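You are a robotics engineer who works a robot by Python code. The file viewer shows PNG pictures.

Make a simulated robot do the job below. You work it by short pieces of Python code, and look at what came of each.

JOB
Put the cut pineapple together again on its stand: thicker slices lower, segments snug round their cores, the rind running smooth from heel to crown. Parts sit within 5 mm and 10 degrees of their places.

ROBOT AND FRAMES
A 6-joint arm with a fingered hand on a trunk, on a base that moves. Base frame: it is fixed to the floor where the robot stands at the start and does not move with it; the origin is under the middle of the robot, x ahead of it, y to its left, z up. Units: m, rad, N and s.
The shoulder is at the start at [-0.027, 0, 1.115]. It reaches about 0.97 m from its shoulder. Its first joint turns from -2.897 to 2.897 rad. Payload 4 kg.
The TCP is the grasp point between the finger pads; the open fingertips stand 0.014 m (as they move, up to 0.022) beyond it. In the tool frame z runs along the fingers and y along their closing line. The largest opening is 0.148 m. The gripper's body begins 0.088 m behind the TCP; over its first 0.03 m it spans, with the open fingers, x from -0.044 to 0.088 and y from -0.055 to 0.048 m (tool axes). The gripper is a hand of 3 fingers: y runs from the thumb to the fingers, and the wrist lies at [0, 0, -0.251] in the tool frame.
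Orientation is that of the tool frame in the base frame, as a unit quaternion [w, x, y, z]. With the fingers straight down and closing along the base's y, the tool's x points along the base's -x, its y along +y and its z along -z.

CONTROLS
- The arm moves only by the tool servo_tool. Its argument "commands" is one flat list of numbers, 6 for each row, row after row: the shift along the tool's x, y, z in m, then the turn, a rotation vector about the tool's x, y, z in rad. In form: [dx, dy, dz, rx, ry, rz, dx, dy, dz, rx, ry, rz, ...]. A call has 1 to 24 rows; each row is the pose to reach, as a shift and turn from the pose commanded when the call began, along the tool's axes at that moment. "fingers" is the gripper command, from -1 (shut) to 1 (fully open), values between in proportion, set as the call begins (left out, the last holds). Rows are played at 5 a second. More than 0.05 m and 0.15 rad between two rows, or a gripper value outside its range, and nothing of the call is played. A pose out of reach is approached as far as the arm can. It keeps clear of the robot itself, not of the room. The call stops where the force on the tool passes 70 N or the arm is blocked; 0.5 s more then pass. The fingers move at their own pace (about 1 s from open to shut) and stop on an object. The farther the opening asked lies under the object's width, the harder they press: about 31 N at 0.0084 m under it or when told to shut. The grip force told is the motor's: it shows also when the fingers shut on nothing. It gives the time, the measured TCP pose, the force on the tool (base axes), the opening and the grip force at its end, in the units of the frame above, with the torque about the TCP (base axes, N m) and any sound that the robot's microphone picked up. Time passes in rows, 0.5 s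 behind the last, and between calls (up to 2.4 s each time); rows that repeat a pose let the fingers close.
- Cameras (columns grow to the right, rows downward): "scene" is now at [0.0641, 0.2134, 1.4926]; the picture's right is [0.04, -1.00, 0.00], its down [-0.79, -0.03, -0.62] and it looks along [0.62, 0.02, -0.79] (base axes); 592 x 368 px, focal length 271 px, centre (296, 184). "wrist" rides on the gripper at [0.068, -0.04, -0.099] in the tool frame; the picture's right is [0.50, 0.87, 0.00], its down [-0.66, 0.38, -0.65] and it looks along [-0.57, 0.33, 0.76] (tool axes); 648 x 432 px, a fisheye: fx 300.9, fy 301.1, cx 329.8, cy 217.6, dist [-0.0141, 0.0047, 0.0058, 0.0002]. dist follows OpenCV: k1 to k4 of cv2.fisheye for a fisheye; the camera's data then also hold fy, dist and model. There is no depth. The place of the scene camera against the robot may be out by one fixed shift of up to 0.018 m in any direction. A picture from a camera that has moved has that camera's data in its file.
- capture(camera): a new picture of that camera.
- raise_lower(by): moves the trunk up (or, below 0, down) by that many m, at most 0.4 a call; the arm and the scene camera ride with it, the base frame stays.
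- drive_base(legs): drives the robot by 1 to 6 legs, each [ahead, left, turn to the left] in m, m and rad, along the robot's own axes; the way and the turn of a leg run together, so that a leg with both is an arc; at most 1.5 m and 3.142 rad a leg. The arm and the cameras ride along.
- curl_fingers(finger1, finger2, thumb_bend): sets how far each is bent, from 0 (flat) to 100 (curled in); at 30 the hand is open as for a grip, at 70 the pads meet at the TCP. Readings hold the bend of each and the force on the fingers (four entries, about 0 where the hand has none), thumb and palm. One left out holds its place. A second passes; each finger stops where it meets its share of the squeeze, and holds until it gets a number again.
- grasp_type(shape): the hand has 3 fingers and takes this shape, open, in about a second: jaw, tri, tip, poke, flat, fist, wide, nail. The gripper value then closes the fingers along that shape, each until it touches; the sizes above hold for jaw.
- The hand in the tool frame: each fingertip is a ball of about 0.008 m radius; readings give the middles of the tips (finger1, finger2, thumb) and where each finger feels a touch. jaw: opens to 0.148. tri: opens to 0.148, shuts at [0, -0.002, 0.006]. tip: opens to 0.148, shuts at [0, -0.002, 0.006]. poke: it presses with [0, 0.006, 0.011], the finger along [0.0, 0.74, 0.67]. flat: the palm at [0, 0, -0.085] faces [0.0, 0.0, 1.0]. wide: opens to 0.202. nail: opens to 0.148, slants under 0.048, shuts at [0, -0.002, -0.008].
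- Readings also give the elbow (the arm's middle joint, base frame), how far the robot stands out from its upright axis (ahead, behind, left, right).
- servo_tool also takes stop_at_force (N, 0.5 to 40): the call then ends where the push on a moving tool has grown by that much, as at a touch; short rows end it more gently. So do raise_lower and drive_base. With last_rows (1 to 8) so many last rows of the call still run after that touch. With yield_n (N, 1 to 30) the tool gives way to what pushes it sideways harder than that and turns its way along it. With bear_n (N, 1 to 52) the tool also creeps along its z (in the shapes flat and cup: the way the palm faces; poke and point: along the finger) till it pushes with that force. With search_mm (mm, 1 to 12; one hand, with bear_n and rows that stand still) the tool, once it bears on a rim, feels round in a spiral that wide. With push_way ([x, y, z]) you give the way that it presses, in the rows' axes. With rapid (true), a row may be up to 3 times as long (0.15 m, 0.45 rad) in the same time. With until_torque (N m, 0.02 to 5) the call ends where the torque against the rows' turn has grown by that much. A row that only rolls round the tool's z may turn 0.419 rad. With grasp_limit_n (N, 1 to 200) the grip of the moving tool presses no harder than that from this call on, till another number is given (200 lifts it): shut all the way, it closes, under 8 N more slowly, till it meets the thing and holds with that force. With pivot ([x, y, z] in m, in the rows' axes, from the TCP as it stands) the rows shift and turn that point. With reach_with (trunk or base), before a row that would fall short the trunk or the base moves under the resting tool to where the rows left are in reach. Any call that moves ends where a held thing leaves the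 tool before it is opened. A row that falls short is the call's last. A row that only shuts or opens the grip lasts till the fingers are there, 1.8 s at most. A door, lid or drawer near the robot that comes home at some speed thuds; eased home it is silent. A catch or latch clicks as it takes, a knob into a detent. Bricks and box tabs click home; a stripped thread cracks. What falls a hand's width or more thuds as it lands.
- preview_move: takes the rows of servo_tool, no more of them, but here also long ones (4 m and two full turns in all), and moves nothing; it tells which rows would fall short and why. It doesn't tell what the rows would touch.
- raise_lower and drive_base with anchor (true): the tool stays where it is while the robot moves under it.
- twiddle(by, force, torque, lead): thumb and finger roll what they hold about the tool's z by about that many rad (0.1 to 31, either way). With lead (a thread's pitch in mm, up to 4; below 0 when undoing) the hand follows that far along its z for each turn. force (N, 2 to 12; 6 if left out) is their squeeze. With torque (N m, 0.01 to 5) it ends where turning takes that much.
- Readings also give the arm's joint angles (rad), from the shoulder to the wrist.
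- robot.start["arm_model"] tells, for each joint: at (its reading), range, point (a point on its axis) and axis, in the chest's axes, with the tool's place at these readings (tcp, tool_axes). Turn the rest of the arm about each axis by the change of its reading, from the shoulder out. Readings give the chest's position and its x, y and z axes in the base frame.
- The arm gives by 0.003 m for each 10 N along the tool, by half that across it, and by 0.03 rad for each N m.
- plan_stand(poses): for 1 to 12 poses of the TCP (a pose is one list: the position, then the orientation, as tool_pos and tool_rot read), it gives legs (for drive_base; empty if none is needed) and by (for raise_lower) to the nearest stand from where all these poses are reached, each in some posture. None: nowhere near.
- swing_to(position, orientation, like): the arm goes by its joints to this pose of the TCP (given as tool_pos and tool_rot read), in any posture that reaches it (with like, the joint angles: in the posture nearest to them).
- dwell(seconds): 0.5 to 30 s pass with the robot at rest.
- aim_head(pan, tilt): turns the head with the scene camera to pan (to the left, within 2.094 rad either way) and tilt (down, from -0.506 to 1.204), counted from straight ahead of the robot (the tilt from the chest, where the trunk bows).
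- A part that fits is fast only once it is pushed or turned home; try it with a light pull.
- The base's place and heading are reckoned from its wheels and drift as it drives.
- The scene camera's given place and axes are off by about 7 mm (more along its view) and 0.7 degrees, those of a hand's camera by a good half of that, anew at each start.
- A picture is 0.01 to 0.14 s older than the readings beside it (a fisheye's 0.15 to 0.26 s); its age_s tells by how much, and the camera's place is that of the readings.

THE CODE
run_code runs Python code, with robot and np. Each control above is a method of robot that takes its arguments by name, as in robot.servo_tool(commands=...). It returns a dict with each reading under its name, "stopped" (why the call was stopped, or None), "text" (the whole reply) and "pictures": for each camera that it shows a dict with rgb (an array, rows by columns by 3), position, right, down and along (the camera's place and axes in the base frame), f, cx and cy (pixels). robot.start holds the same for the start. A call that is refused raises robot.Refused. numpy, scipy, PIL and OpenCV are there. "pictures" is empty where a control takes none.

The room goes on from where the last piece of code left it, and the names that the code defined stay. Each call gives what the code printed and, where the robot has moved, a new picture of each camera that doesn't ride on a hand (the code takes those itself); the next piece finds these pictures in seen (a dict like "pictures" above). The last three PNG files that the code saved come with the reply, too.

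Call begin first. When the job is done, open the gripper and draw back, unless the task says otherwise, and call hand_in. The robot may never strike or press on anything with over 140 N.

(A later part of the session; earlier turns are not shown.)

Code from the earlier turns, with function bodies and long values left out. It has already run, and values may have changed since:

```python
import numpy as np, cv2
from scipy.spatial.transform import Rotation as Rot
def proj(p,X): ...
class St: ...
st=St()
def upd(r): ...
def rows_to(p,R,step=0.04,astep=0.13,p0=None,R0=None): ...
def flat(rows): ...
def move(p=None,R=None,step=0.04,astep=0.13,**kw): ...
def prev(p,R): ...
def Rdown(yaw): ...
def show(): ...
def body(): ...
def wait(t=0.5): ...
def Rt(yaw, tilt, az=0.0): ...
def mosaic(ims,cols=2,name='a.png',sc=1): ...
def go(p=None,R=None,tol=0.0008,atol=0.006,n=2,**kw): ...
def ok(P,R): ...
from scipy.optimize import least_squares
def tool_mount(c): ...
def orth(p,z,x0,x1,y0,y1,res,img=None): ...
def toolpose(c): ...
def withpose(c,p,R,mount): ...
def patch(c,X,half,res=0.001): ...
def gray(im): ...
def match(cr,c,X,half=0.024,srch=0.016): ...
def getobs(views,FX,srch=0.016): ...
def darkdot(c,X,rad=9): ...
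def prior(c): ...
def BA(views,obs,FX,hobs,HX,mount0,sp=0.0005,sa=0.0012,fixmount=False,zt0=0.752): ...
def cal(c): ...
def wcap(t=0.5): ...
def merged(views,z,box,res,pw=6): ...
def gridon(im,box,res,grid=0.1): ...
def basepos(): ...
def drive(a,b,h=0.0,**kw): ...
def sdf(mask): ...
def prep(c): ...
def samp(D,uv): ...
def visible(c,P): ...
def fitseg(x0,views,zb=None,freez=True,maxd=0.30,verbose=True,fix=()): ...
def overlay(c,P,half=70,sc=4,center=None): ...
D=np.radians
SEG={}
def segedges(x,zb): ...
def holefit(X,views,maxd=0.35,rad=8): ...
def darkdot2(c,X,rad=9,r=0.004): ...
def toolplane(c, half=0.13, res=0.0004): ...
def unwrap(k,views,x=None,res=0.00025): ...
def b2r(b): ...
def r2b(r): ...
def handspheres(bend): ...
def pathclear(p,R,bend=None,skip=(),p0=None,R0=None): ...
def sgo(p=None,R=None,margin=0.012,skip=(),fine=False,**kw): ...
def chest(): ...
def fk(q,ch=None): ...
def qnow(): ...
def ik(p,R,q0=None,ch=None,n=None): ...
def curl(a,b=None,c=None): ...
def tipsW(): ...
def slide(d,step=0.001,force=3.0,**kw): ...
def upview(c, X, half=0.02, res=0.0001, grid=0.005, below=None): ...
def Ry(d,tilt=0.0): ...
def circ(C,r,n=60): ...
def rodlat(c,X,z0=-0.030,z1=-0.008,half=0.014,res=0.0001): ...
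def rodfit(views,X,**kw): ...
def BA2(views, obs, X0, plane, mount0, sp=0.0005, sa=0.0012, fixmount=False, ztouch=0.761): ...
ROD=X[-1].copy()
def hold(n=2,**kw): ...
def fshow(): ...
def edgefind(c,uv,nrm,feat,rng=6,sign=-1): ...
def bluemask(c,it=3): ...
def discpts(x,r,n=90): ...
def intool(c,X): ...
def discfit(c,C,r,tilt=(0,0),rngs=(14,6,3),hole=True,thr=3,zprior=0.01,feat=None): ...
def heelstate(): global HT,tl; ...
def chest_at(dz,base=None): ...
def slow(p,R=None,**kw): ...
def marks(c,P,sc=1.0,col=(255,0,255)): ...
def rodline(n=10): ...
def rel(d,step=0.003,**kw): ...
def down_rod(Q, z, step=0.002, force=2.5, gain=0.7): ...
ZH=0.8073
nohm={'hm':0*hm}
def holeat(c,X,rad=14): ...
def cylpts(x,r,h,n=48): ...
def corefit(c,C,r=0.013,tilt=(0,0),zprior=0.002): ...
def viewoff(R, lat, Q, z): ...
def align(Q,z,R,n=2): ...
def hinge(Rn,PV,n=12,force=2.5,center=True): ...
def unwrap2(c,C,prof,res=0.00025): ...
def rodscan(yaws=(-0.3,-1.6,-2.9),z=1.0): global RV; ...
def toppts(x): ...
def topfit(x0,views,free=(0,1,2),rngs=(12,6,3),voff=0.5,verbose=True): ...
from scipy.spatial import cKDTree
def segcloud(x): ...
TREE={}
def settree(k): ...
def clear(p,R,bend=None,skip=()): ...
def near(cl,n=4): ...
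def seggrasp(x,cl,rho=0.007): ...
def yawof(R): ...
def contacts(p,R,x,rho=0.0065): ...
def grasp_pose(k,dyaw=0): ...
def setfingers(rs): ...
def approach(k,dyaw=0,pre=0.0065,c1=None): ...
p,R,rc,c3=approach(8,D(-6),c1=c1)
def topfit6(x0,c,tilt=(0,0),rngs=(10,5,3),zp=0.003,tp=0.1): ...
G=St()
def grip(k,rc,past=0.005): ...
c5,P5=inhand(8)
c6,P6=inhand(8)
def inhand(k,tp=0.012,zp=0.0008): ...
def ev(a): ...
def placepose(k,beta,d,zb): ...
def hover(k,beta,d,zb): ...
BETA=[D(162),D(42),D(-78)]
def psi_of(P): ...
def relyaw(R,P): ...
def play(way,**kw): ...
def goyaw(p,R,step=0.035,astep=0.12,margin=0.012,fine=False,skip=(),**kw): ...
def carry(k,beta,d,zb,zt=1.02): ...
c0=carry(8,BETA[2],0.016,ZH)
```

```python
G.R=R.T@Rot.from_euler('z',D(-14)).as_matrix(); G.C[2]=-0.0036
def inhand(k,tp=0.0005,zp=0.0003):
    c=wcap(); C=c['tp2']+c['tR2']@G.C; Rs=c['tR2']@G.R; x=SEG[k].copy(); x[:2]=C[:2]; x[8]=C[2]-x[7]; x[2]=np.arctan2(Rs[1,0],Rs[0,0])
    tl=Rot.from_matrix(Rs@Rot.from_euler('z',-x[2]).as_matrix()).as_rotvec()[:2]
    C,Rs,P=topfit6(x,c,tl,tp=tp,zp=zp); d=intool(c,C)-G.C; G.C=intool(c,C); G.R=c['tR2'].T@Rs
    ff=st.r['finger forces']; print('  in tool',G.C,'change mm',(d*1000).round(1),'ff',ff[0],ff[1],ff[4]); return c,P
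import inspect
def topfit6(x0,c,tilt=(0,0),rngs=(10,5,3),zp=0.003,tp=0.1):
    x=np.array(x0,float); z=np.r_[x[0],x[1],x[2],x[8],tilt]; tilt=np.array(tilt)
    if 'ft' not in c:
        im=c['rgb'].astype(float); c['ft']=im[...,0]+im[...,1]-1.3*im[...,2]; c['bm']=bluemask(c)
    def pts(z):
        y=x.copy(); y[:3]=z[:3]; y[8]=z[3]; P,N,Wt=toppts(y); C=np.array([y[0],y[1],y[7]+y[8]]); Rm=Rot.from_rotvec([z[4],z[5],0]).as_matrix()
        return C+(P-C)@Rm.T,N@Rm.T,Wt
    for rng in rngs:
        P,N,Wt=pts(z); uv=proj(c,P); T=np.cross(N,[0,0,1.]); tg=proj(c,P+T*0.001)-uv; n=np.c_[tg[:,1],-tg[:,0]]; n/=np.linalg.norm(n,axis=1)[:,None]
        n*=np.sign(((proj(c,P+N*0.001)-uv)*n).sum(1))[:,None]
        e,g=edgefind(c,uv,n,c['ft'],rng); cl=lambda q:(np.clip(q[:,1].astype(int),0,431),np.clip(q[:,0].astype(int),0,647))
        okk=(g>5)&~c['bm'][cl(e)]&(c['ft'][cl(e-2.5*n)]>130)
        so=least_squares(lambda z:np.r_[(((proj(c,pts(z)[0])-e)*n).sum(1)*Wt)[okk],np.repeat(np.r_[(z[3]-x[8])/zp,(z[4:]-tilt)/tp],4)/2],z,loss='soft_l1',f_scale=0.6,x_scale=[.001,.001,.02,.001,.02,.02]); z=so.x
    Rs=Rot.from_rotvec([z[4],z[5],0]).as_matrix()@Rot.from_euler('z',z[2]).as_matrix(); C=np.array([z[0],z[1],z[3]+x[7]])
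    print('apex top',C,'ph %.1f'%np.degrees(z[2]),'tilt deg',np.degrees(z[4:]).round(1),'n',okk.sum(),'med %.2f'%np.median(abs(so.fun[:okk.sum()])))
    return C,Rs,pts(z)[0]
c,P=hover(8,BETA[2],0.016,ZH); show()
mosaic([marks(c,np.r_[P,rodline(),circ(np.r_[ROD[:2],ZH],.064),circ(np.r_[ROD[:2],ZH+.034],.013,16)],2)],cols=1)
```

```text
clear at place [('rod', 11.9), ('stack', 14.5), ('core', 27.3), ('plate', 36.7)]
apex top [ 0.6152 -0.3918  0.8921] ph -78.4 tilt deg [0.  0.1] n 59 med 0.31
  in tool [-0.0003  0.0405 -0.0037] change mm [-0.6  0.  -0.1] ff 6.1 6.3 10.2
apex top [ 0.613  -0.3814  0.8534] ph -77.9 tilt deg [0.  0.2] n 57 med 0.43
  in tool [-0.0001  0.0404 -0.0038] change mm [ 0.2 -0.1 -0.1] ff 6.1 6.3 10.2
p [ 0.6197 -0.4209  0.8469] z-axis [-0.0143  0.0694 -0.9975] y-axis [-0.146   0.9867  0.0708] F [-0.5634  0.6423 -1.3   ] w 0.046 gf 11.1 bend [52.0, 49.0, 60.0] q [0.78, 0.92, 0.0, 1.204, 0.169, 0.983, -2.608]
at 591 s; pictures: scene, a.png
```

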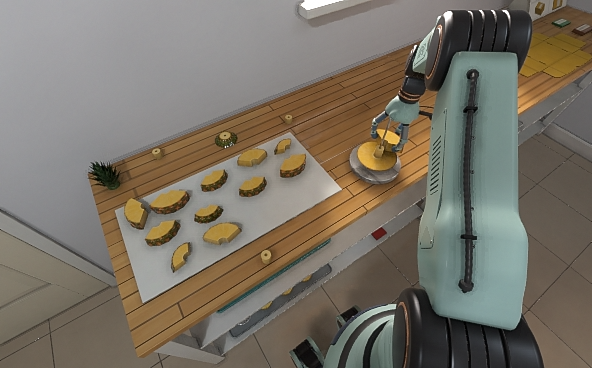

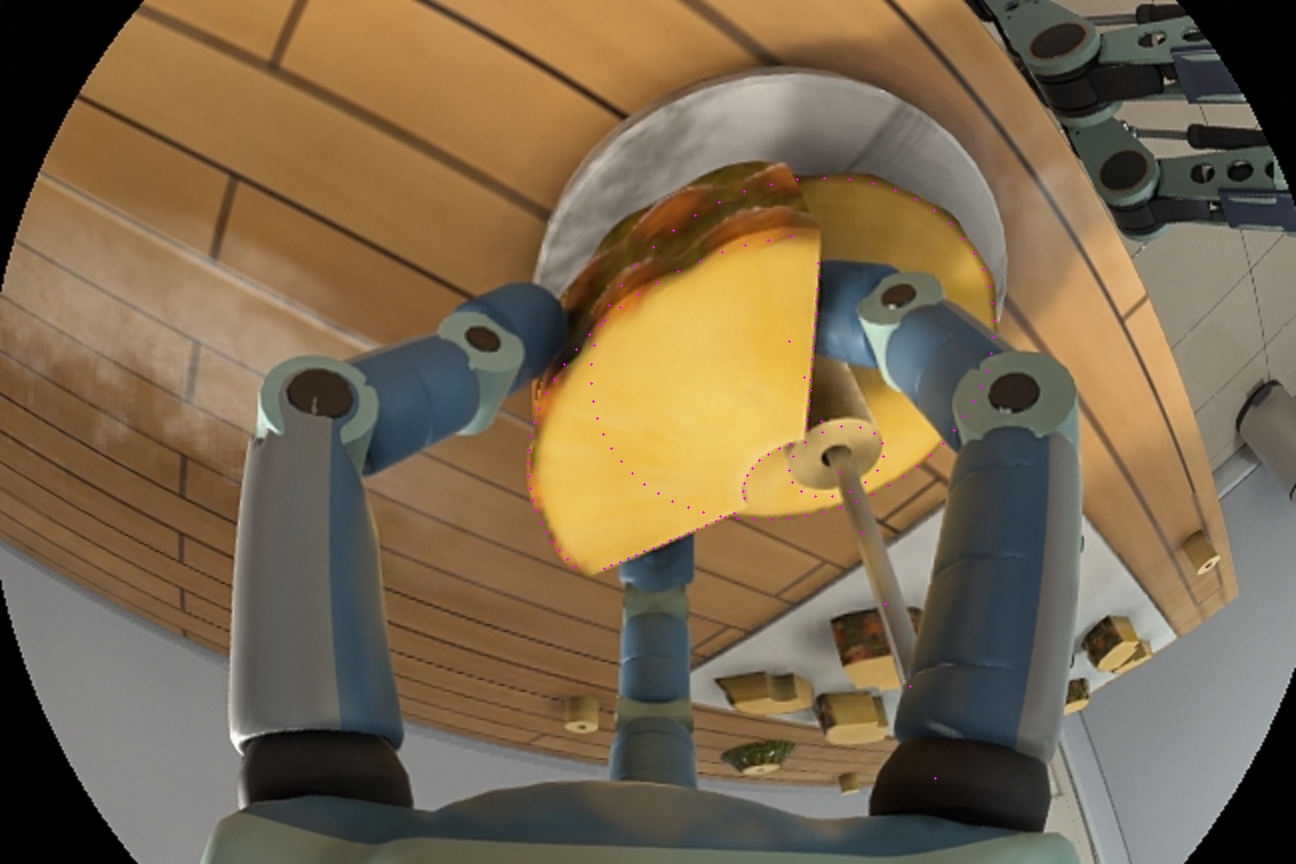

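```python
def radii(): return np.hypot(*np.array(st.r['fingertips'])[:,:2].T)
def setdown(k,beta,d,zb,opening=(0.0065,0.0065,0.008)):
    p,R=placepose(k,beta,d,zb); 
    r=slide(p-st.p+[0,0,0.003],step=0.0015,force=2.0)
    if not r['stopped']: r=slide([0,0,-0.007],step=0.0005,force=1.5)
    print('down: above plan mm %.1f'%((st.p[2]-p[2])*1000),'F',wait(0.6)['mean force'])
    if st.p[2]-p[2]>0.003: raise RuntimeError('stopped high')
    r0=radii(); curl(*[r2b(a+b*0.5) for a,b in zip(r0,opening)]); curl(*[r2b(a+b) for a,b in zip(r0,opening)]); fshow()
    C=st.p+st.R@G.C; x=SEG[k]; x[:2]=C[:2]; x[2]=beta; x[8]=zb
    r=slide([0,0,0.024],step=0.002,force=3.0)
    if r['stopped']: raise RuntimeError('caught on lifting')
    move(st.p+[0,0,0.015]+ev(beta)*0.004,step=0.008)
    c=wcap(); SEG[k]=topfit(SEG[k],[c],rngs=(10,5,3)); settree(k); rep(k); return c
def rep(k):
    x=SEG[k]; d=x[:2]-ROD[:2]; e=ev(x[2])[:2]; print('seg',k,'out %.1f side %.1f mm, angle %.1f'%(d@e*1000,(e[0]*d[1]-e[1]*d[0])*1000,np.degrees(x[2])))
c=setdown(8,BETA[2],0.016,ZH)
mosaic([marks(c,toppts(SEG[8])[0],1.6)],cols=1)
```

```text
STOPPED: stopped in row 12: the force on the tool changed by as much as was asked; the commanded pose now lies on the row's line, as far along as the tool got
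down: above plan mm -1.4 F [-0.32, -0.08, -0.09]
bend [48.0, 45.0, 54.0] ff [0.0, 0.0, 0.0, 0.0, 0.0, 0.0] gf 0.0 F [ 0.0254  0.8941 -0.7   ] tips [[0.042, 0.0238, 0.0064], [-0.0461, 0.0272, 0.006], [0.0004, -0.0379, 0.0056]] {}
c 0.6104 -0.3843 ph  -76.8 al 117.0 ri 13.7 Rt 62.4 top 0.8415 n [69] med 0.30
seg 8 out 17.7 side -3.1 mm, angle -76.8
at 603 s; pictures: scene, a.png
```

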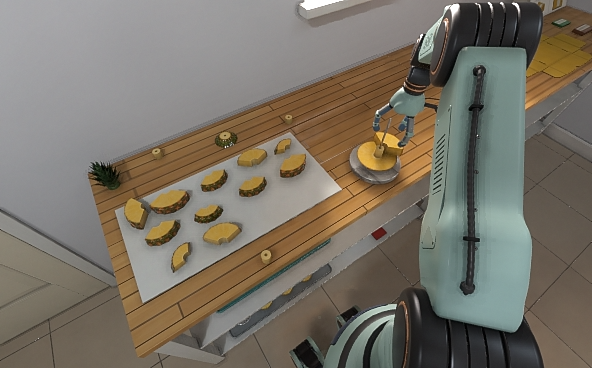

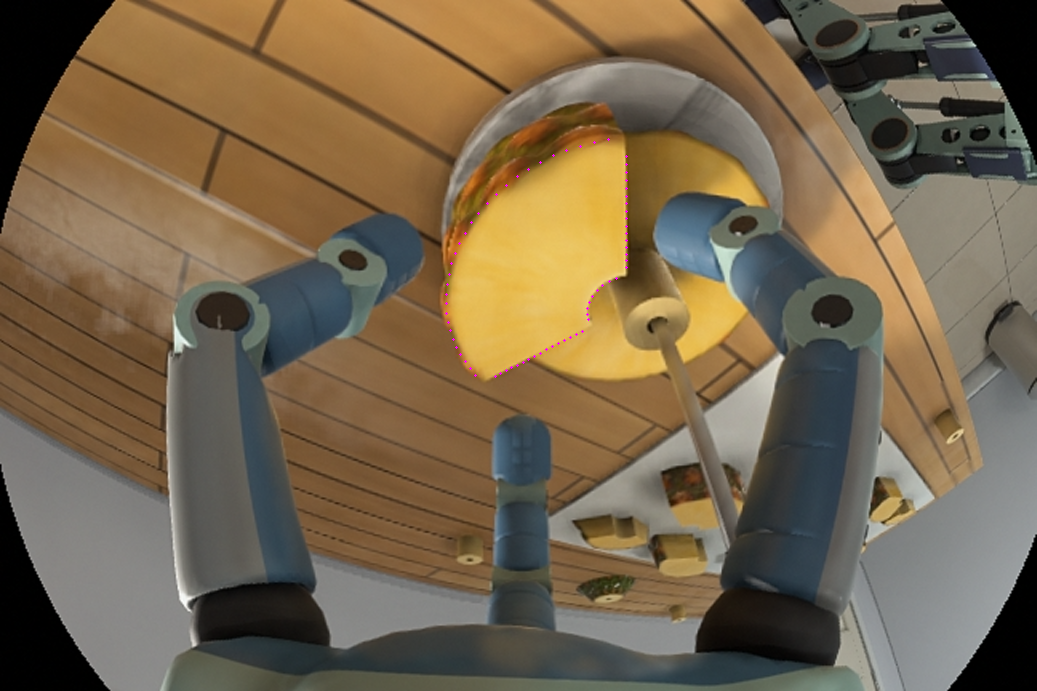

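```python
def leave():
    d=st.p[:2]-ROD[:2]; n=np.linalg.norm(d)
    if n<0.2 and st.p[2]<0.99:
        sgo(np.r_[st.p[:2]+d/max(n,1e-6)*0.006,1.0],margin=0.002,step=0.025)
def fetch(k,dyaw=0,pre=0.0065,past=0.004):
    leave(); p,R,rc=grasp_pose(k,dyaw)
    pm=np.r_[st.p[:2]+(p[:2]-st.p[:2])*0.7,max(0.99,st.p[2])]; y=relyaw(st.R,st.p)*0.3+relyaw(R,p)*0.7
    goyaw(pm,Rdown(y+psi_of(pm))); setfingers([0.07]*3)
    goyaw(p+[0,0,0.11],R); c1=wcap()
    p,R,rc,c3=approach(k,dyaw,pre,c1=c1)
    if min(clear(p,R).values())<0.0008: raise RuntimeError('tight')
    r=slide(p-st.p,step=0.002,force=2.5)
    if r['stopped']: raise RuntimeError('touched on the way down')
    go(p,R); grip(k,rc,past); inhand(k)
    move(st.p+[0,0,0.02],step=0.005); c,P=inhand(k); w=wait(0.8)['mean force']; print('weight',w)
    return c,P
hold(1,grasp_limit_n=12)
c1,P1=fetch(6)
c0=carry(6,BETA[0],0.016,ZH); c,P=hover(6,BETA[0],0.016,ZH); show()
def stackmarks(z): return np.r_[rodline(),circ(np.r_[ROD[:2],z],.013,16)]
mosaic([marks(c1,P1,1.4),marks(c,np.r_[P,stackmarks(ZH+.034),toppts(SEG[8])[0]],1.4)])
```

```text
c 0.7701 -0.1172 ph  187.7 al 117.0 ri 13.7 Rt 62.4 top 0.8002 n [71, 71] med 0.13
moved [-1.3 -2.3] 0.2
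c 0.7706 -0.1170 ph  187.7 al 117.0 ri 13.7 Rt 62.4 top 0.8002 n [71, 70] med 0.18
contact radii [0.0445 0.0445 0.033 ] clear [('s6', 4.3), ('board', 10.5), ('table', 15.5), ('s5', 46.1)] ('s6', np.float64(0.0043))
bend [51.0, 51.0, 58.0] ff [5.0, 4.3, 0.0, 0.0, 6.8, 0.1] gf 7.7 F [ 0.6579 -0.4661  0.    ] tips [[0.0373, 0.0207, 0.0084], [-0.0366, 0.0218, 0.0068], [-0.0006, -0.0312, 0.007]] {'touch': [[0.0356, 0.0159, 0.0062], [-0.0343, 0.0169, 0.0059], [0.0006, -0.0249, 0.0072]]}
apex top [ 0.7706 -0.1164  0.8007] ph -171.4 tilt deg [-0.  -0.1] n 50 med 0.37
  in tool [ 0.001   0.0392 -0.0036] change mm [0.7 0.  0.4] ff 5.0 4.3 6.8
apex top [ 0.7715 -0.1172  0.8175] ph -171.2 tilt deg [-0.1 -0. ] n 52 med 0.58
  in tool [ 0.0009  0.0394 -0.0027] change mm [-0.2  0.3  1. ] ff 5.0 4.3 7.3
weight [-0.21, 0.22, -1.13]
rod lateral check mm -10.3 score 0.7
clear at place [('rod', 11.2), ('s8', 14.7), ('stack', 15.5), ('core', 27.2)]
apex top [ 0.5856 -0.357   0.8916] ph 162.5 tilt deg [-0.   0.2] n 51 med 0.66
  in tool [ 0.0014  0.0394 -0.0026] change mm [ 0.6 -0.   0.1] ff 4.9 4.2 7.4
apex top [ 0.594  -0.3619  0.8539] ph 161.6 tilt deg [-0.1  0.3] n 58 med 0.59
  in tool [ 0.0011  0.0393 -0.0024] change mm [-0.3 -0.1  0.2] ff 5.0 4.2 7.3
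p [ 0.557  -0.3497  0.8491] z-axis [ 0.0639 -0.0269 -0.9976] y-axis [ 0.9385 -0.3383  0.0692] F [-0.3652 -0.2581 -0.9   ] w 0.0499 gf 8.3 bend [51.0, 51.0, 57.0] q [0.761, 0.648, 0.0, 1.785, 0.236, 0.552, -0.618]
at 638 s; pictures: scene, a.png
```

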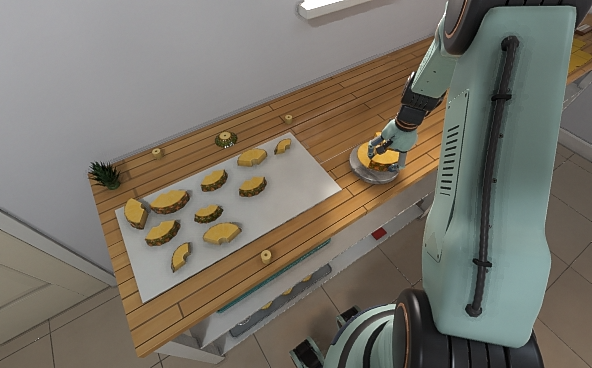

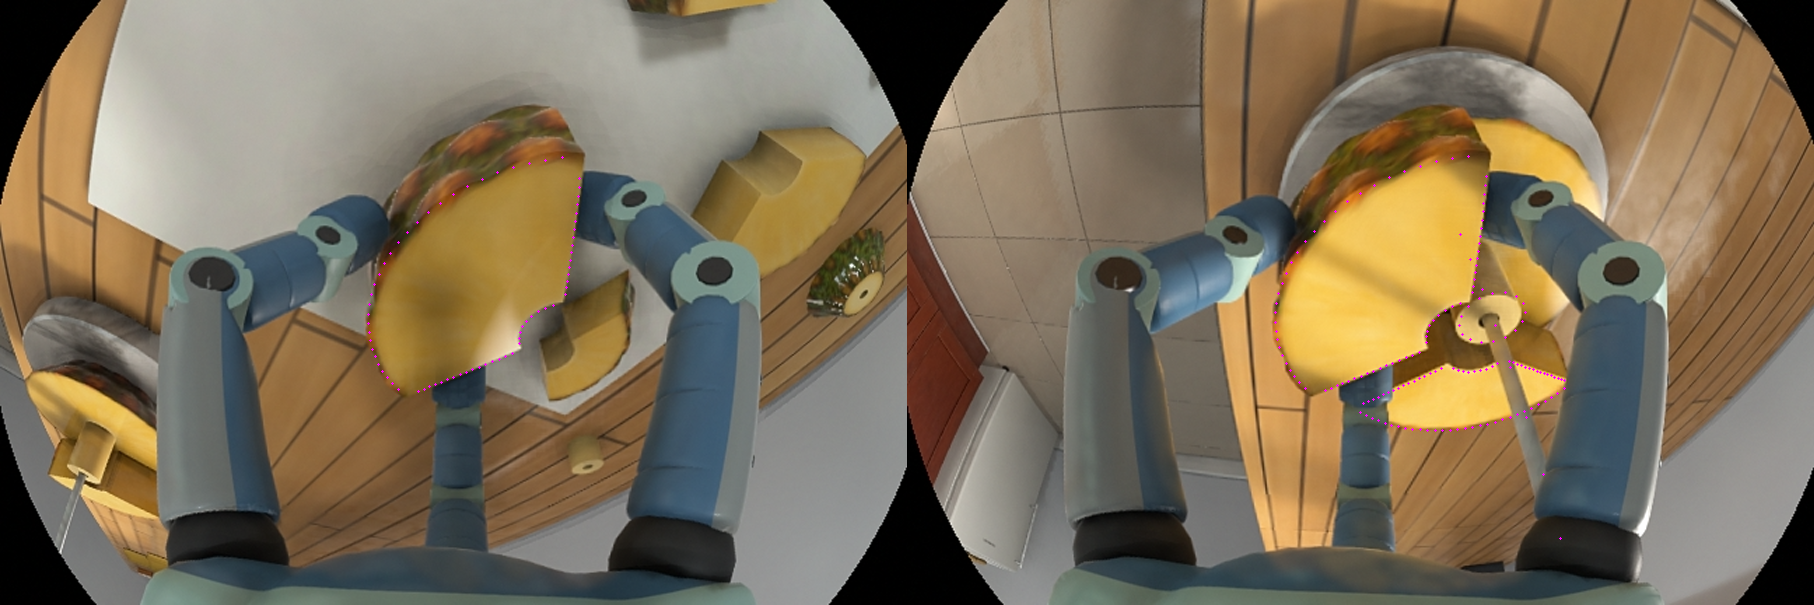

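```python
ca=setdown(6,BETA[0],0.016,ZH)
c1,P1=fetch(2)
c0=carry(2,BETA[1],0.016,ZH); c,P=hover(2,BETA[1],0.016,ZH); show()
mosaic([marks(c1,P1,1.4),marks(c,np.r_[P,stackmarks(ZH+.034),toppts(SEG[8])[0],toppts(SEG[6])[0]],1.4)])
```

```text
STOPPED: stopped in row 14: the force on the tool changed by as much as was asked; the commanded pose now lies on the row's line, as far along as the tool got
down: above plan mm -2.7 F [0.13, -0.17, -0.74]
bend [47.0, 47.0, 53.0] ff [0.1, 0.0, 0.0, 0.0, 0.1, 0.0] gf 0.1 F [-0.0472 -0.0881  0.4   ] tips [[0.0432, 0.0251, 0.0062], [-0.0428, 0.0253, 0.0062], [0.0003, -0.0397, 0.0061]] {}
c 0.5949 -0.3621 ph  161.9 al 117.0 ri 13.7 Rt 62.4 top 0.8415 n [69] med 0.19
seg 6 out 15.2 side 0.5 mm, angle 161.9
c 0.8453 0.2607 ph  175.3 al 117.0 ri 13.7 Rt 62.4 top 0.8002 n [71, 71] med 0.21
moved [-3.1 -4.4] 0.2
c 0.8455 0.2611 ph  175.3 al 117.0 ri 13.7 Rt 62.4 top 0.8002 n [71, 70] med 0.24
contact radii [0.0445 0.0445 0.033 ] clear [('s2', 4.3), ('board', 10.5), ('table', 15.5), ('s10', 15.9)] ('s2', np.float64(0.0043))
bend [50.0, 51.0, 58.0] ff [5.1, 4.9, 0.1, 0.1, 8.0, 0.0] gf 8.7 F [-0.447   0.0127 -0.6   ] tips [[0.0383, 0.0236, 0.0057], [-0.0371, 0.0221, 0.0062], [-0.0001, -0.0302, 0.0062]] {'touch': [[0.0345, 0.018, 0.0059], [-0.0335, 0.017, 0.0052], [0.0005, -0.0251, 0.0066]]}
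apex top [0.8438 0.2597 0.7998] ph 174.1 tilt deg [-0.1 -0.1] n 44 med 0.28
  in tool [-0.0011  0.0396 -0.0044] change mm [-1.6 -1.6  0.2] ff 5.1 5.0 7.9
apex top [0.8449 0.2599 0.8186] ph 174.4 tilt deg [0. 0.] n 44 med 0.42
  in tool [-0.0012  0.0399 -0.0039] change mm [-0.1  0.3  0.6] ff 5.2 4.9 7.9
weight [0.07, -0.03, -1.24]
rod lateral check mm -10.8 score 0.2
clear at place [('rod', 11.3), ('s6', 12.7), ('s8', 14.1), ('stack', 14.3)]
apex top [ 0.6291 -0.3495  0.8905] ph 42.1 tilt deg [ 0.2 -0. ] n 57 med 0.49
  in tool [-0.0008  0.0401 -0.0037] change mm [0.3 0.2 0.2] ff 5.2 4.7 8.1
apex top [ 0.6208 -0.3561  0.8525] ph 42.1 tilt deg [0.3 0. ] n 57 med 0.51
  in tool [-0.001   0.0402 -0.0035] change mm [-0.1  0.1  0.2] ff 5.2 4.7 8.1
p [ 0.6497 -0.3298  0.847 ] z-axis [-0.0525 -0.0453 -0.9976] y-axis [-0.7291 -0.6809  0.0693] F [ 0.3779  0.7051 -1.5   ] w 0.0497 gf 8.9 bend [50.0, 51.0, 58.0] q [0.585, 0.792, 0.0, 1.443, 0.016, 0.805, 1.787]
at 689 s; pictures: scene, a.png
```

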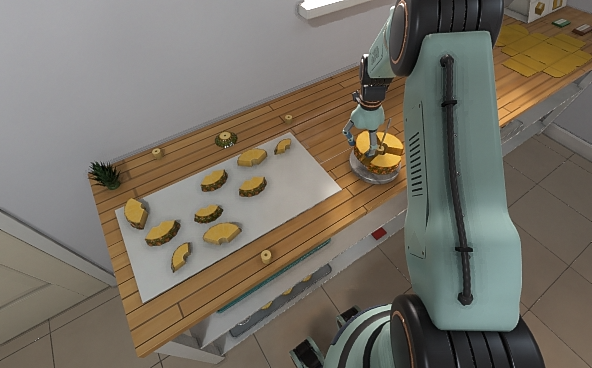

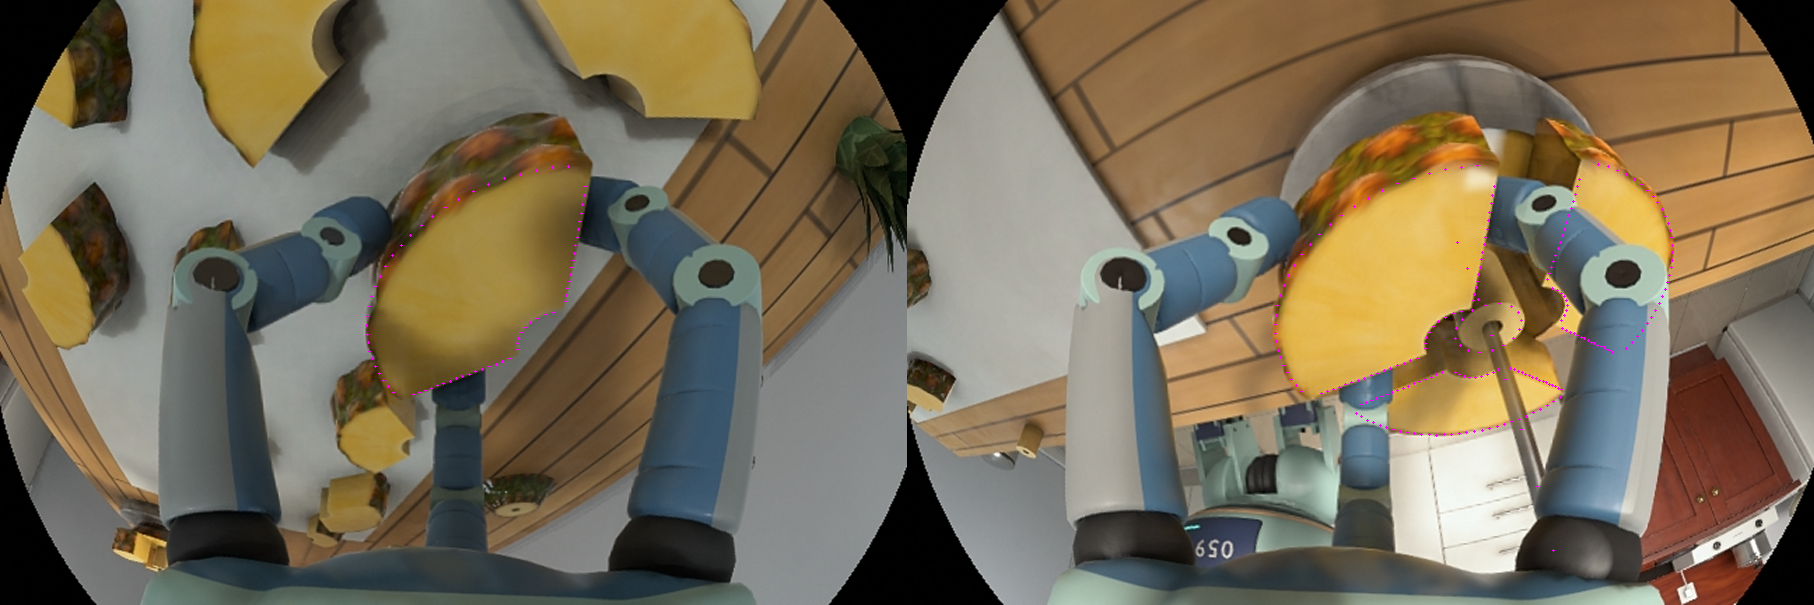

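```python
ca=setdown(2,BETA[1],0.016,ZH)
def pushpose(k,extra,b,tilt=6,hfrac=0.42):
    x=SEG[k]; e=ev(x[2]); R=Ry(-e,D(tilt)); r=b2r(b); Rm=x[5]+(x[6]-x[5])*hfrac+0.001+0.0075
    ut=np.sqrt(Rm**2-(0.866*r)**2); tipmid=np.array([x[0],x[1],x[8]+max(0.0115,x[7]*hfrac)])+e*(ut+extra)
    return tipmid-R@[0,r/2,0.006],R
def push(k,b=55,force=2.5,over=0.003,look=True):
    x=SEG[k]; p,R=pushpose(k,0.008,b); top=max(SEG[j][7]+SEG[j][8] for j in SEG)
    ph=np.r_[p[:2],top+0.035]
    if abs(np.degrees(Rot.from_matrix(st.R.T@R).magnitude()))>40:
        # go round the stack
        a0=np.arctan2(*(st.p[:2]-ROD[:2])[::-1]); a1=x[2]; y0=relyaw(st.R,st.p); y1=relyaw(R,p)
        sgo(np.r_[ROD[:2]+ev(a0)[:2]*0.1,1.0],margin=0.004); goyaw(np.r_[p[:2],1.0],R)
    if np.abs(np.array(st.r['bend'])-[b,b,58]).max()>2: curl(b,b,58)
    sgo(ph,R,margin=0.004,step=0.02)
    if look:
        c=wcap(); SEG[k]=topfit(SEG[k],[c],rngs=(8,4,3),verbose=False); settree(k); rep(k); x=SEG[k]
    p,R=pushpose(k,0.007,b); sgo(p,R,margin=0.0015,step=0.012,fine=True)
    d=np.r_[ROD[:2]-x[:2],0]; e=ev(x[2]); p0=st.p.copy(); tot=d-e*0.007
    L=np.linalg.norm(tot); u=tot/L
    r=slide(u*max(L-0.004,0.002),step=0.001,force=force+0.5)
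    if not r['stopped']: r=slide(u*(L+over-(st.p-p0)@u),step=0.0005,force=force)
    print('pushed %.1f of %.1f mm'%((st.p-p0)@u*1000,L*1000),'F',(st.F@u).round(1),r['finger forces'][:2])
    x[:2]=ROD[:2]; settree(k)
    rel(e*0.008,step=0.004); rel(np.r_[e[:2]*0.002,ph[2]-st.p[2]],step=0.012)
    c=wcap(); SEG[k]=topfit(SEG[k],[c],rngs=(8,4,3),verbose=False); settree(k); rep(k); return c
c=push(2)
mosaic([marks(ca,toppts(SEG[6])[0],1.4),marks(c,toppts(SEG[2])[0],1.4)])
```

```text
STOPPED: stopped in row 12: the force on the tool changed by as much as was asked; the commanded pose now lies on the row's line, as far along as the tool got
down: above plan mm -0.8 F [-0.09, 0.0, -0.8]
bend [47.0, 47.0, 53.0] ff [0.0, 0.0, 0.1, 0.0, 0.0, 0.0] gf 0.0 F [ 0.129  -0.1826 -0.4   ] tips [[0.0438, 0.0247, 0.0061], [-0.0445, 0.0247, 0.0055], [0.0, -0.0396, 0.0065]] {}
c 0.6195 -0.3559 ph   42.4 al 117.0 ri 13.7 Rt 62.4 top 0.8415 n [70] med 0.27
seg 2 out 14.4 side 1.0 mm, angle 42.4
seg 2 out 14.2 side 1.6 mm, angle 42.5
pushed 25.6 of 21.3 mm F -0.4 [0.5, 0.3]
STOPPED: stopped in row 2: the held thing left the tool; the commanded pose is now the measured one
seg 2 out -2.0 side 0.8 mm, angle 39.1
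at 716 s; pictures: scene, a.png
```

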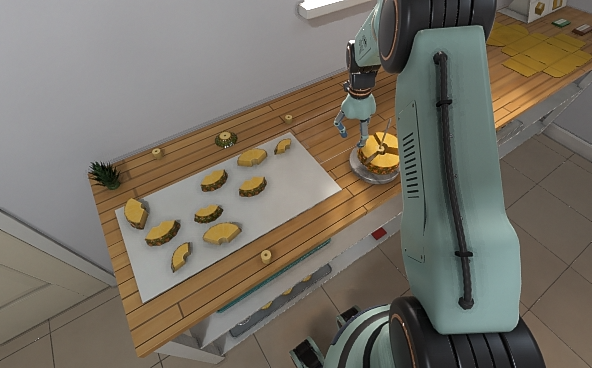

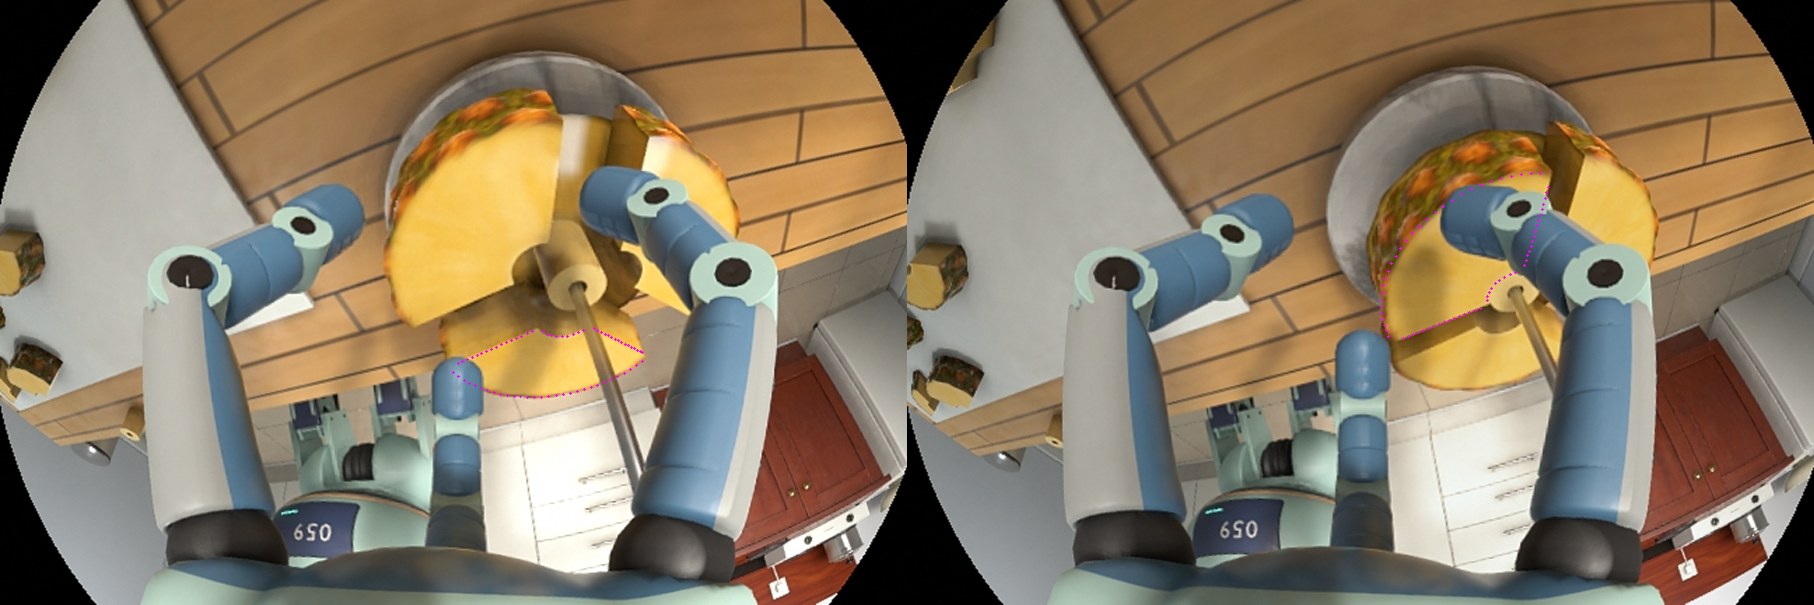

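```python
def push(k,b=55,force=2.2,over=0.003,look=True):
    x=SEG[k]; p,R=pushpose(k,0.008,b); top=max(SEG[j][7]+SEG[j][8] for j in SEG)
    ph=np.r_[p[:2],top+0.035]
    if abs(np.degrees(Rot.from_matrix(st.R.T@R).magnitude()))>40:
        a0=np.arctan2(*(st.p[:2]-ROD[:2])[::-1])
        sgo(np.r_[ROD[:2]+ev(a0)[:2]*0.1,1.0],margin=0.004); goyaw(np.r_[p[:2],1.0],R)
    if np.abs(np.array(st.r['bend'])-[b,b,58]).max()>2: curl(b,b,58)
    sgo(ph,R,margin=0.004,step=0.02)
    if look:
        c=wcap(); SEG[k]=topfit(SEG[k],[c],rngs=(8,4,3),verbose=False); settree(k); rep(k); x=SEG[k]
    p,R=pushpose(k,0.007,b); sgo(p,R,margin=0.0015,step=0.012,fine=True)
    d=np.r_[ROD[:2]-x[:2],0]; e=ev(x[2]); p0=st.p.copy(); tot=d-e*0.007
    L=np.linalg.norm(tot); u=tot/L
    r=slide(u*max(L-0.004,0.002),step=0.001,force=force+0.5)
    if not r['stopped']: r=slide(u*(L+over-(st.p-p0)@u),step=0.0005,force=force)
    print('pushed %.1f of %.1f mm'%((st.p-p0)@u*1000,L*1000),'F',(st.F@u).round(1),r['finger forces'][:2])
    x[:2]=ROD[:2]; settree(k); pb=st.p+e*0.009
    if move(pb,step=0.004)['stopped']: move(pb,step=0.004)
    move(np.r_[pb[:2],ph[2]],step=0.012)
    c=wcap(); SEG[k]=topfit(SEG[k],[c],rngs=(8,4,3),verbose=False); settree(k); rep(k); return c
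cb=push(6); cc=push(8)
def topviews(ks,z=1.0,yaws=(0.2,-1.9,-3.9)):
    leave(); setfingers([0.082]*3); vs=[]
    if abs(relyaw(st.R,st.p)-yaws[0])>abs(relyaw(st.R,st.p)-yaws[-1]): yaws=yaws[::-1]
    for yaw in yaws:
        goyaw(np.r_[ROD[:2],z],Rdown(yaw+psi_of(ROD))); vs.append(wcap())
    old=ROD.copy(); ROD[:2]=rodfit(vs,ROD,z0=-0.025,z1=-0.006); print('rod moved mm',((ROD-old)*1000).round(1))
    return vs
vs=topviews([2,6,8])
zt=ZH+0.0335
mosaic([orth(c,zt,ROD[0]-.09,ROD[0]+.09,ROD[1]-.09,ROD[1]+.09,0.0003)[0] for c in vs],cols=3)
```

```text
seg 6 out 18.6 side -1.2 mm, angle 161.6
STOPPED: stopped in row 13: the force on the tool changed by as much as was asked; the commanded pose now lies on the row's line, as far along as the tool got
pushed 27.2 of 25.6 mm F -0.6 [0.5, 0.2]
seg 6 out 0.1 side 1.1 mm, angle 161.6
seg 8 out 18.2 side -5.5 mm, angle -76.0
STOPPED: stopped in row 18: the force on the tool changed by as much as was asked; the commanded pose now lies on the row's line, as far along as the tool got
pushed 27.0 of 25.8 mm F -2.1 [0.8, 0.2]
seg 8 out -0.7 side -2.1 mm, angle -76.9
rod [ 0.6085 -0.3674] resid mm [-0.56 -0.49 -0.53] score [12.0, 12.0, 10.0] w [5.9, 5.6, 5.8]
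rod moved mm [-0.9 -1.1  0. ]
at 775 s; pictures: scene, a.png
```

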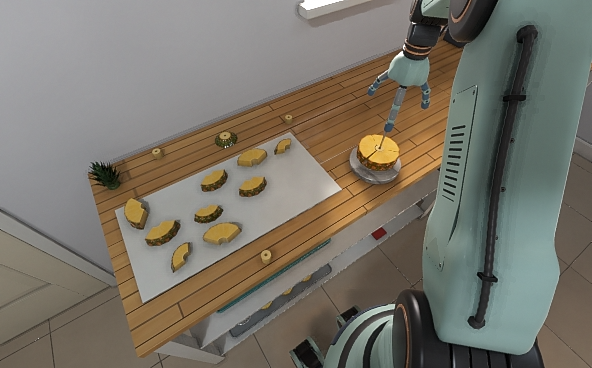

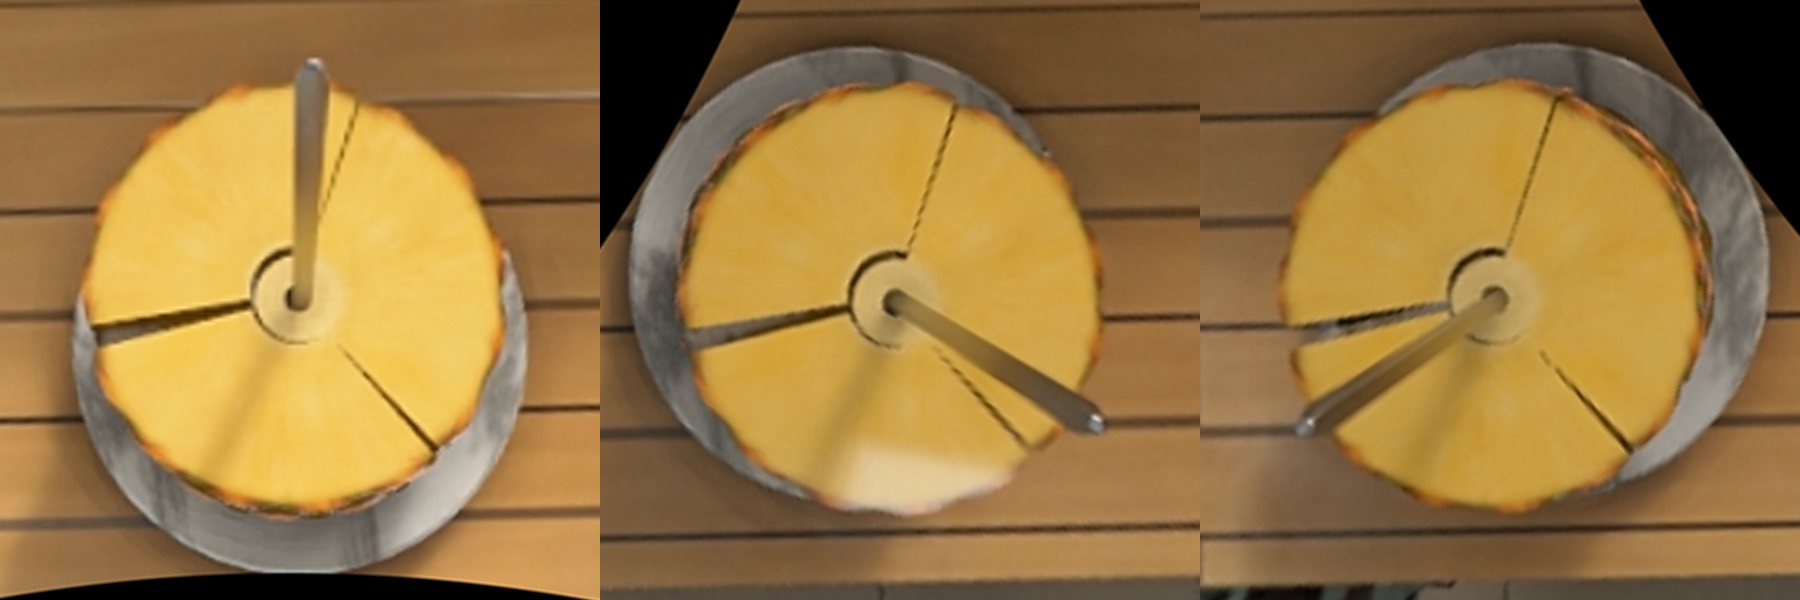

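```python
SEG[2][:2]=ROD[:2]+ev(D(41))[:2]*0.002; SEG[2][2]=D(42); settree(2)
def nudge(k,b=55,force=1.8,over=0.002):
    x=SEG[k]; p,R=pushpose(k,0.008,b); top=max(SEG[j][7]+SEG[j][8] for j in SEG); ph=np.r_[p[:2],top+0.035]
    if st.p[2]<0.99 and Rot.from_matrix(st.R.T@R).magnitude()>0.7:
        a0=np.arctan2(*(st.p[:2]-ROD[:2])[::-1]); sgo(np.r_[ROD[:2]+ev(a0)[:2]*0.1,1.0],margin=0.004)
    if st.p[2]>=0.99: goyaw(np.r_[p[:2],1.0],R)
    if np.abs(np.array(st.r['bend'])-[b,b,58]).max()>2: curl(b,b,58)
    sgo(ph,R,margin=0.004,step=0.02); p,R=pushpose(k,0.006,b); sgo(p,R,margin=0.001,step=0.012,fine=True)
    e=ev(x[2]); tot=np.r_[ROD[:2]-x[:2],0]-e*0.006; L=np.linalg.norm(tot); u=tot/L; p0=st.p.copy()
    r=slide(u*(L+over),step=0.0005,force=force); print('pushed %.1f of %.1f mm'%((st.p-p0)@u*1000,L*1000),r['finger forces'][:2])
    x[:2]=ROD[:2]; settree(k); pb=st.p+e*0.009
    if move(pb,step=0.004)['stopped']: move(pb,step=0.004)
    move(np.r_[pb[:2],ph[2]],step=0.012)
def ringpic(vs,zt,R,name='a.png'):
    ims=[]
    for c in vs:
        im=orth(c,zt,ROD[0]-.08,ROD[0]+.08,ROD[1]-.08,ROD[1]+.08,0.00025)[0].copy()
        for rr in(R,0.0137):
            for a in np.arange(0,360,5): cv2.circle(im,(int(320-rr*np.sin(D(a))/0.00025),int(320-rr*np.cos(D(a))/0.00025)),1,(255,0,255),-1)
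        for b in BETA:
            for rr in np.arange(0.02,0.075,0.005): cv2.circle(im,(int(320-rr*np.sin(b+D(60))/0.00025),int(320-rr*np.cos(b+D(60))/0.00025)),1,(0,0,255),-1)
        ims.append(im)
    mosaic(ims,cols=len(ims),name=name)
nudge(2)
vs=topviews([2,6,8]); ringpic(vs,ZH+0.0335,0.0624)
```

```text
pushed 10.8 of 8.0 mm [0.5, 0.5]
STOPPED: stopped in row 2: the held thing left the tool; the commanded pose is now the measured one
rod [ 0.6084 -0.367 ] resid mm [0.03 0.03 0.04] score [14.8, 13.2, 10.5] w [5.9, 5.6, 5.8]
rod moved mm [-0.1  0.4  0. ]
at 805 s; pictures: scene, a.png
```

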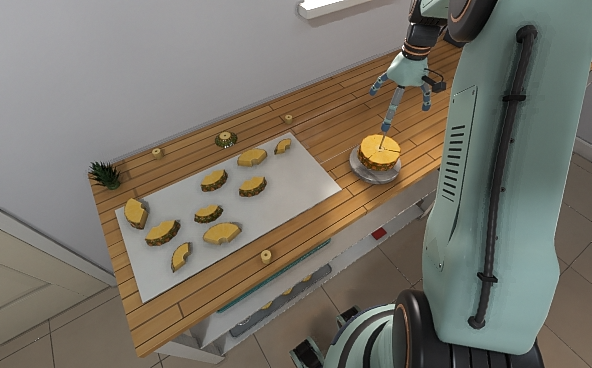

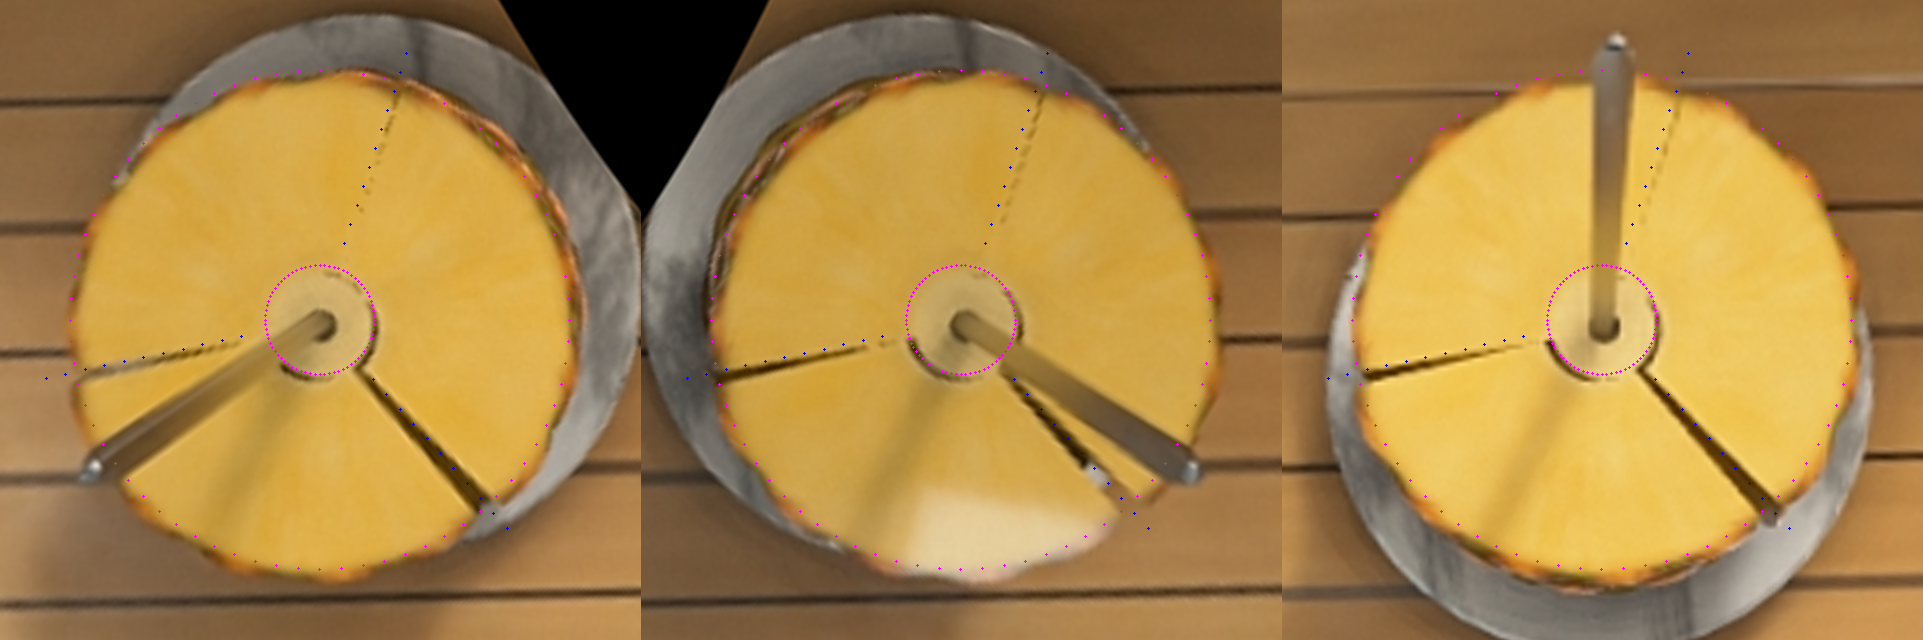

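```python
def ringpush(k,ang,off,over=0.0,force=2.5):
    # push the closed ring from direction ang; k gives the slice's sizes
    SEG['v']=SEG[k].copy(); SEG['v'][:2]=ROD[:2]+ev(ang)[:2]*off; SEG['v'][2]=ang
    try: nudge('v',force=force,over=over)
    finally: SEG.pop('v'); TREE.pop('sv',None)
ringpush(2,D(222),0.002,over=0.0)
vs=topviews([2,6,8]); ringpic(vs,ZH+0.0335,0.0624)
```

```text
pushed 8.7 of 8.0 mm [0.2, 0.2]
Traceback (most recent call last):
  File "code72", line 7, in <module>
    ringpush(2,D(222),0.002,over=0.0)
    ~~~~~~~~^^^^^^^^^^^^^^^^^^^^^^^^^
  File "code72", line 5, in ringpush
    try: nudge('v',force=force,over=over)
         ~~~~~^^^^^^^^^^^^^^^^^^^^^^^^^^^
  File "code71", line 12, in nudge
    x[:2]=ROD[:2]; settree(k); pb=st.p+e*0.009
                   ~~~~~~~^^^
  File "code60", line 17, in settree
    def settree(k): TREE['s%d'%k]=cKDTree(segcloud(SEG[k]))
                         ~~~~~^~
TypeError: %d format: a real number is required, not str
at 816 s; pictures: scene
```

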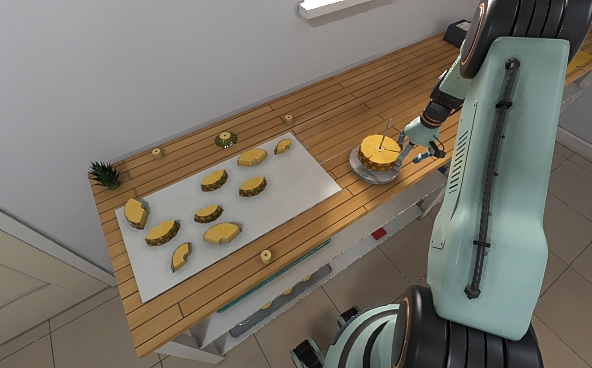

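```python
def settree(k): TREE['s%s'%k]=cKDTree(segcloud(SEG[k]))
pb=st.p+ev(D(222))*0.010
if move(pb,step=0.004)['stopped']: move(pb,step=0.004)
move(pb+[0,0,0.05],step=0.012)
vs=topviews([2,6,8]); ringpic(vs,ZH+0.0335,0.0624)
ZA=ZH+0.0335
COREB=np.array([0.510,0.101,0.7905])
goyaw((0.55,0.0,1.0),Rdown(-0.6)); CV=[]
for yaw in(-0.4,-2.6):
    goyaw(np.r_[COREB[:2],0.835],Rdown(yaw)); CV.append(wcap())
COREB,e=holefit(COREB,[c|nohm for c in CV],0.3,14); print(COREB,e)
mosaic([overlay(c,cylpts(np.r_[COREB,0,0],.013,COREB[2]-0.761),60,5) for c in CV],name='b.png')
```

```text
rod [ 0.6073 -0.3672] resid mm [0.59 0.51 0.56] score [13.1, 14.2, 12.2] w [5.9, 5.8, 5.9]
rod moved mm [-1.1 -0.2  0. ]
[0.5104 0.1024 0.7914] [array([-0.3,  0.1]), array([-0.3, -0.2])]
at 847 s; pictures: scene, a.png, b.png
```

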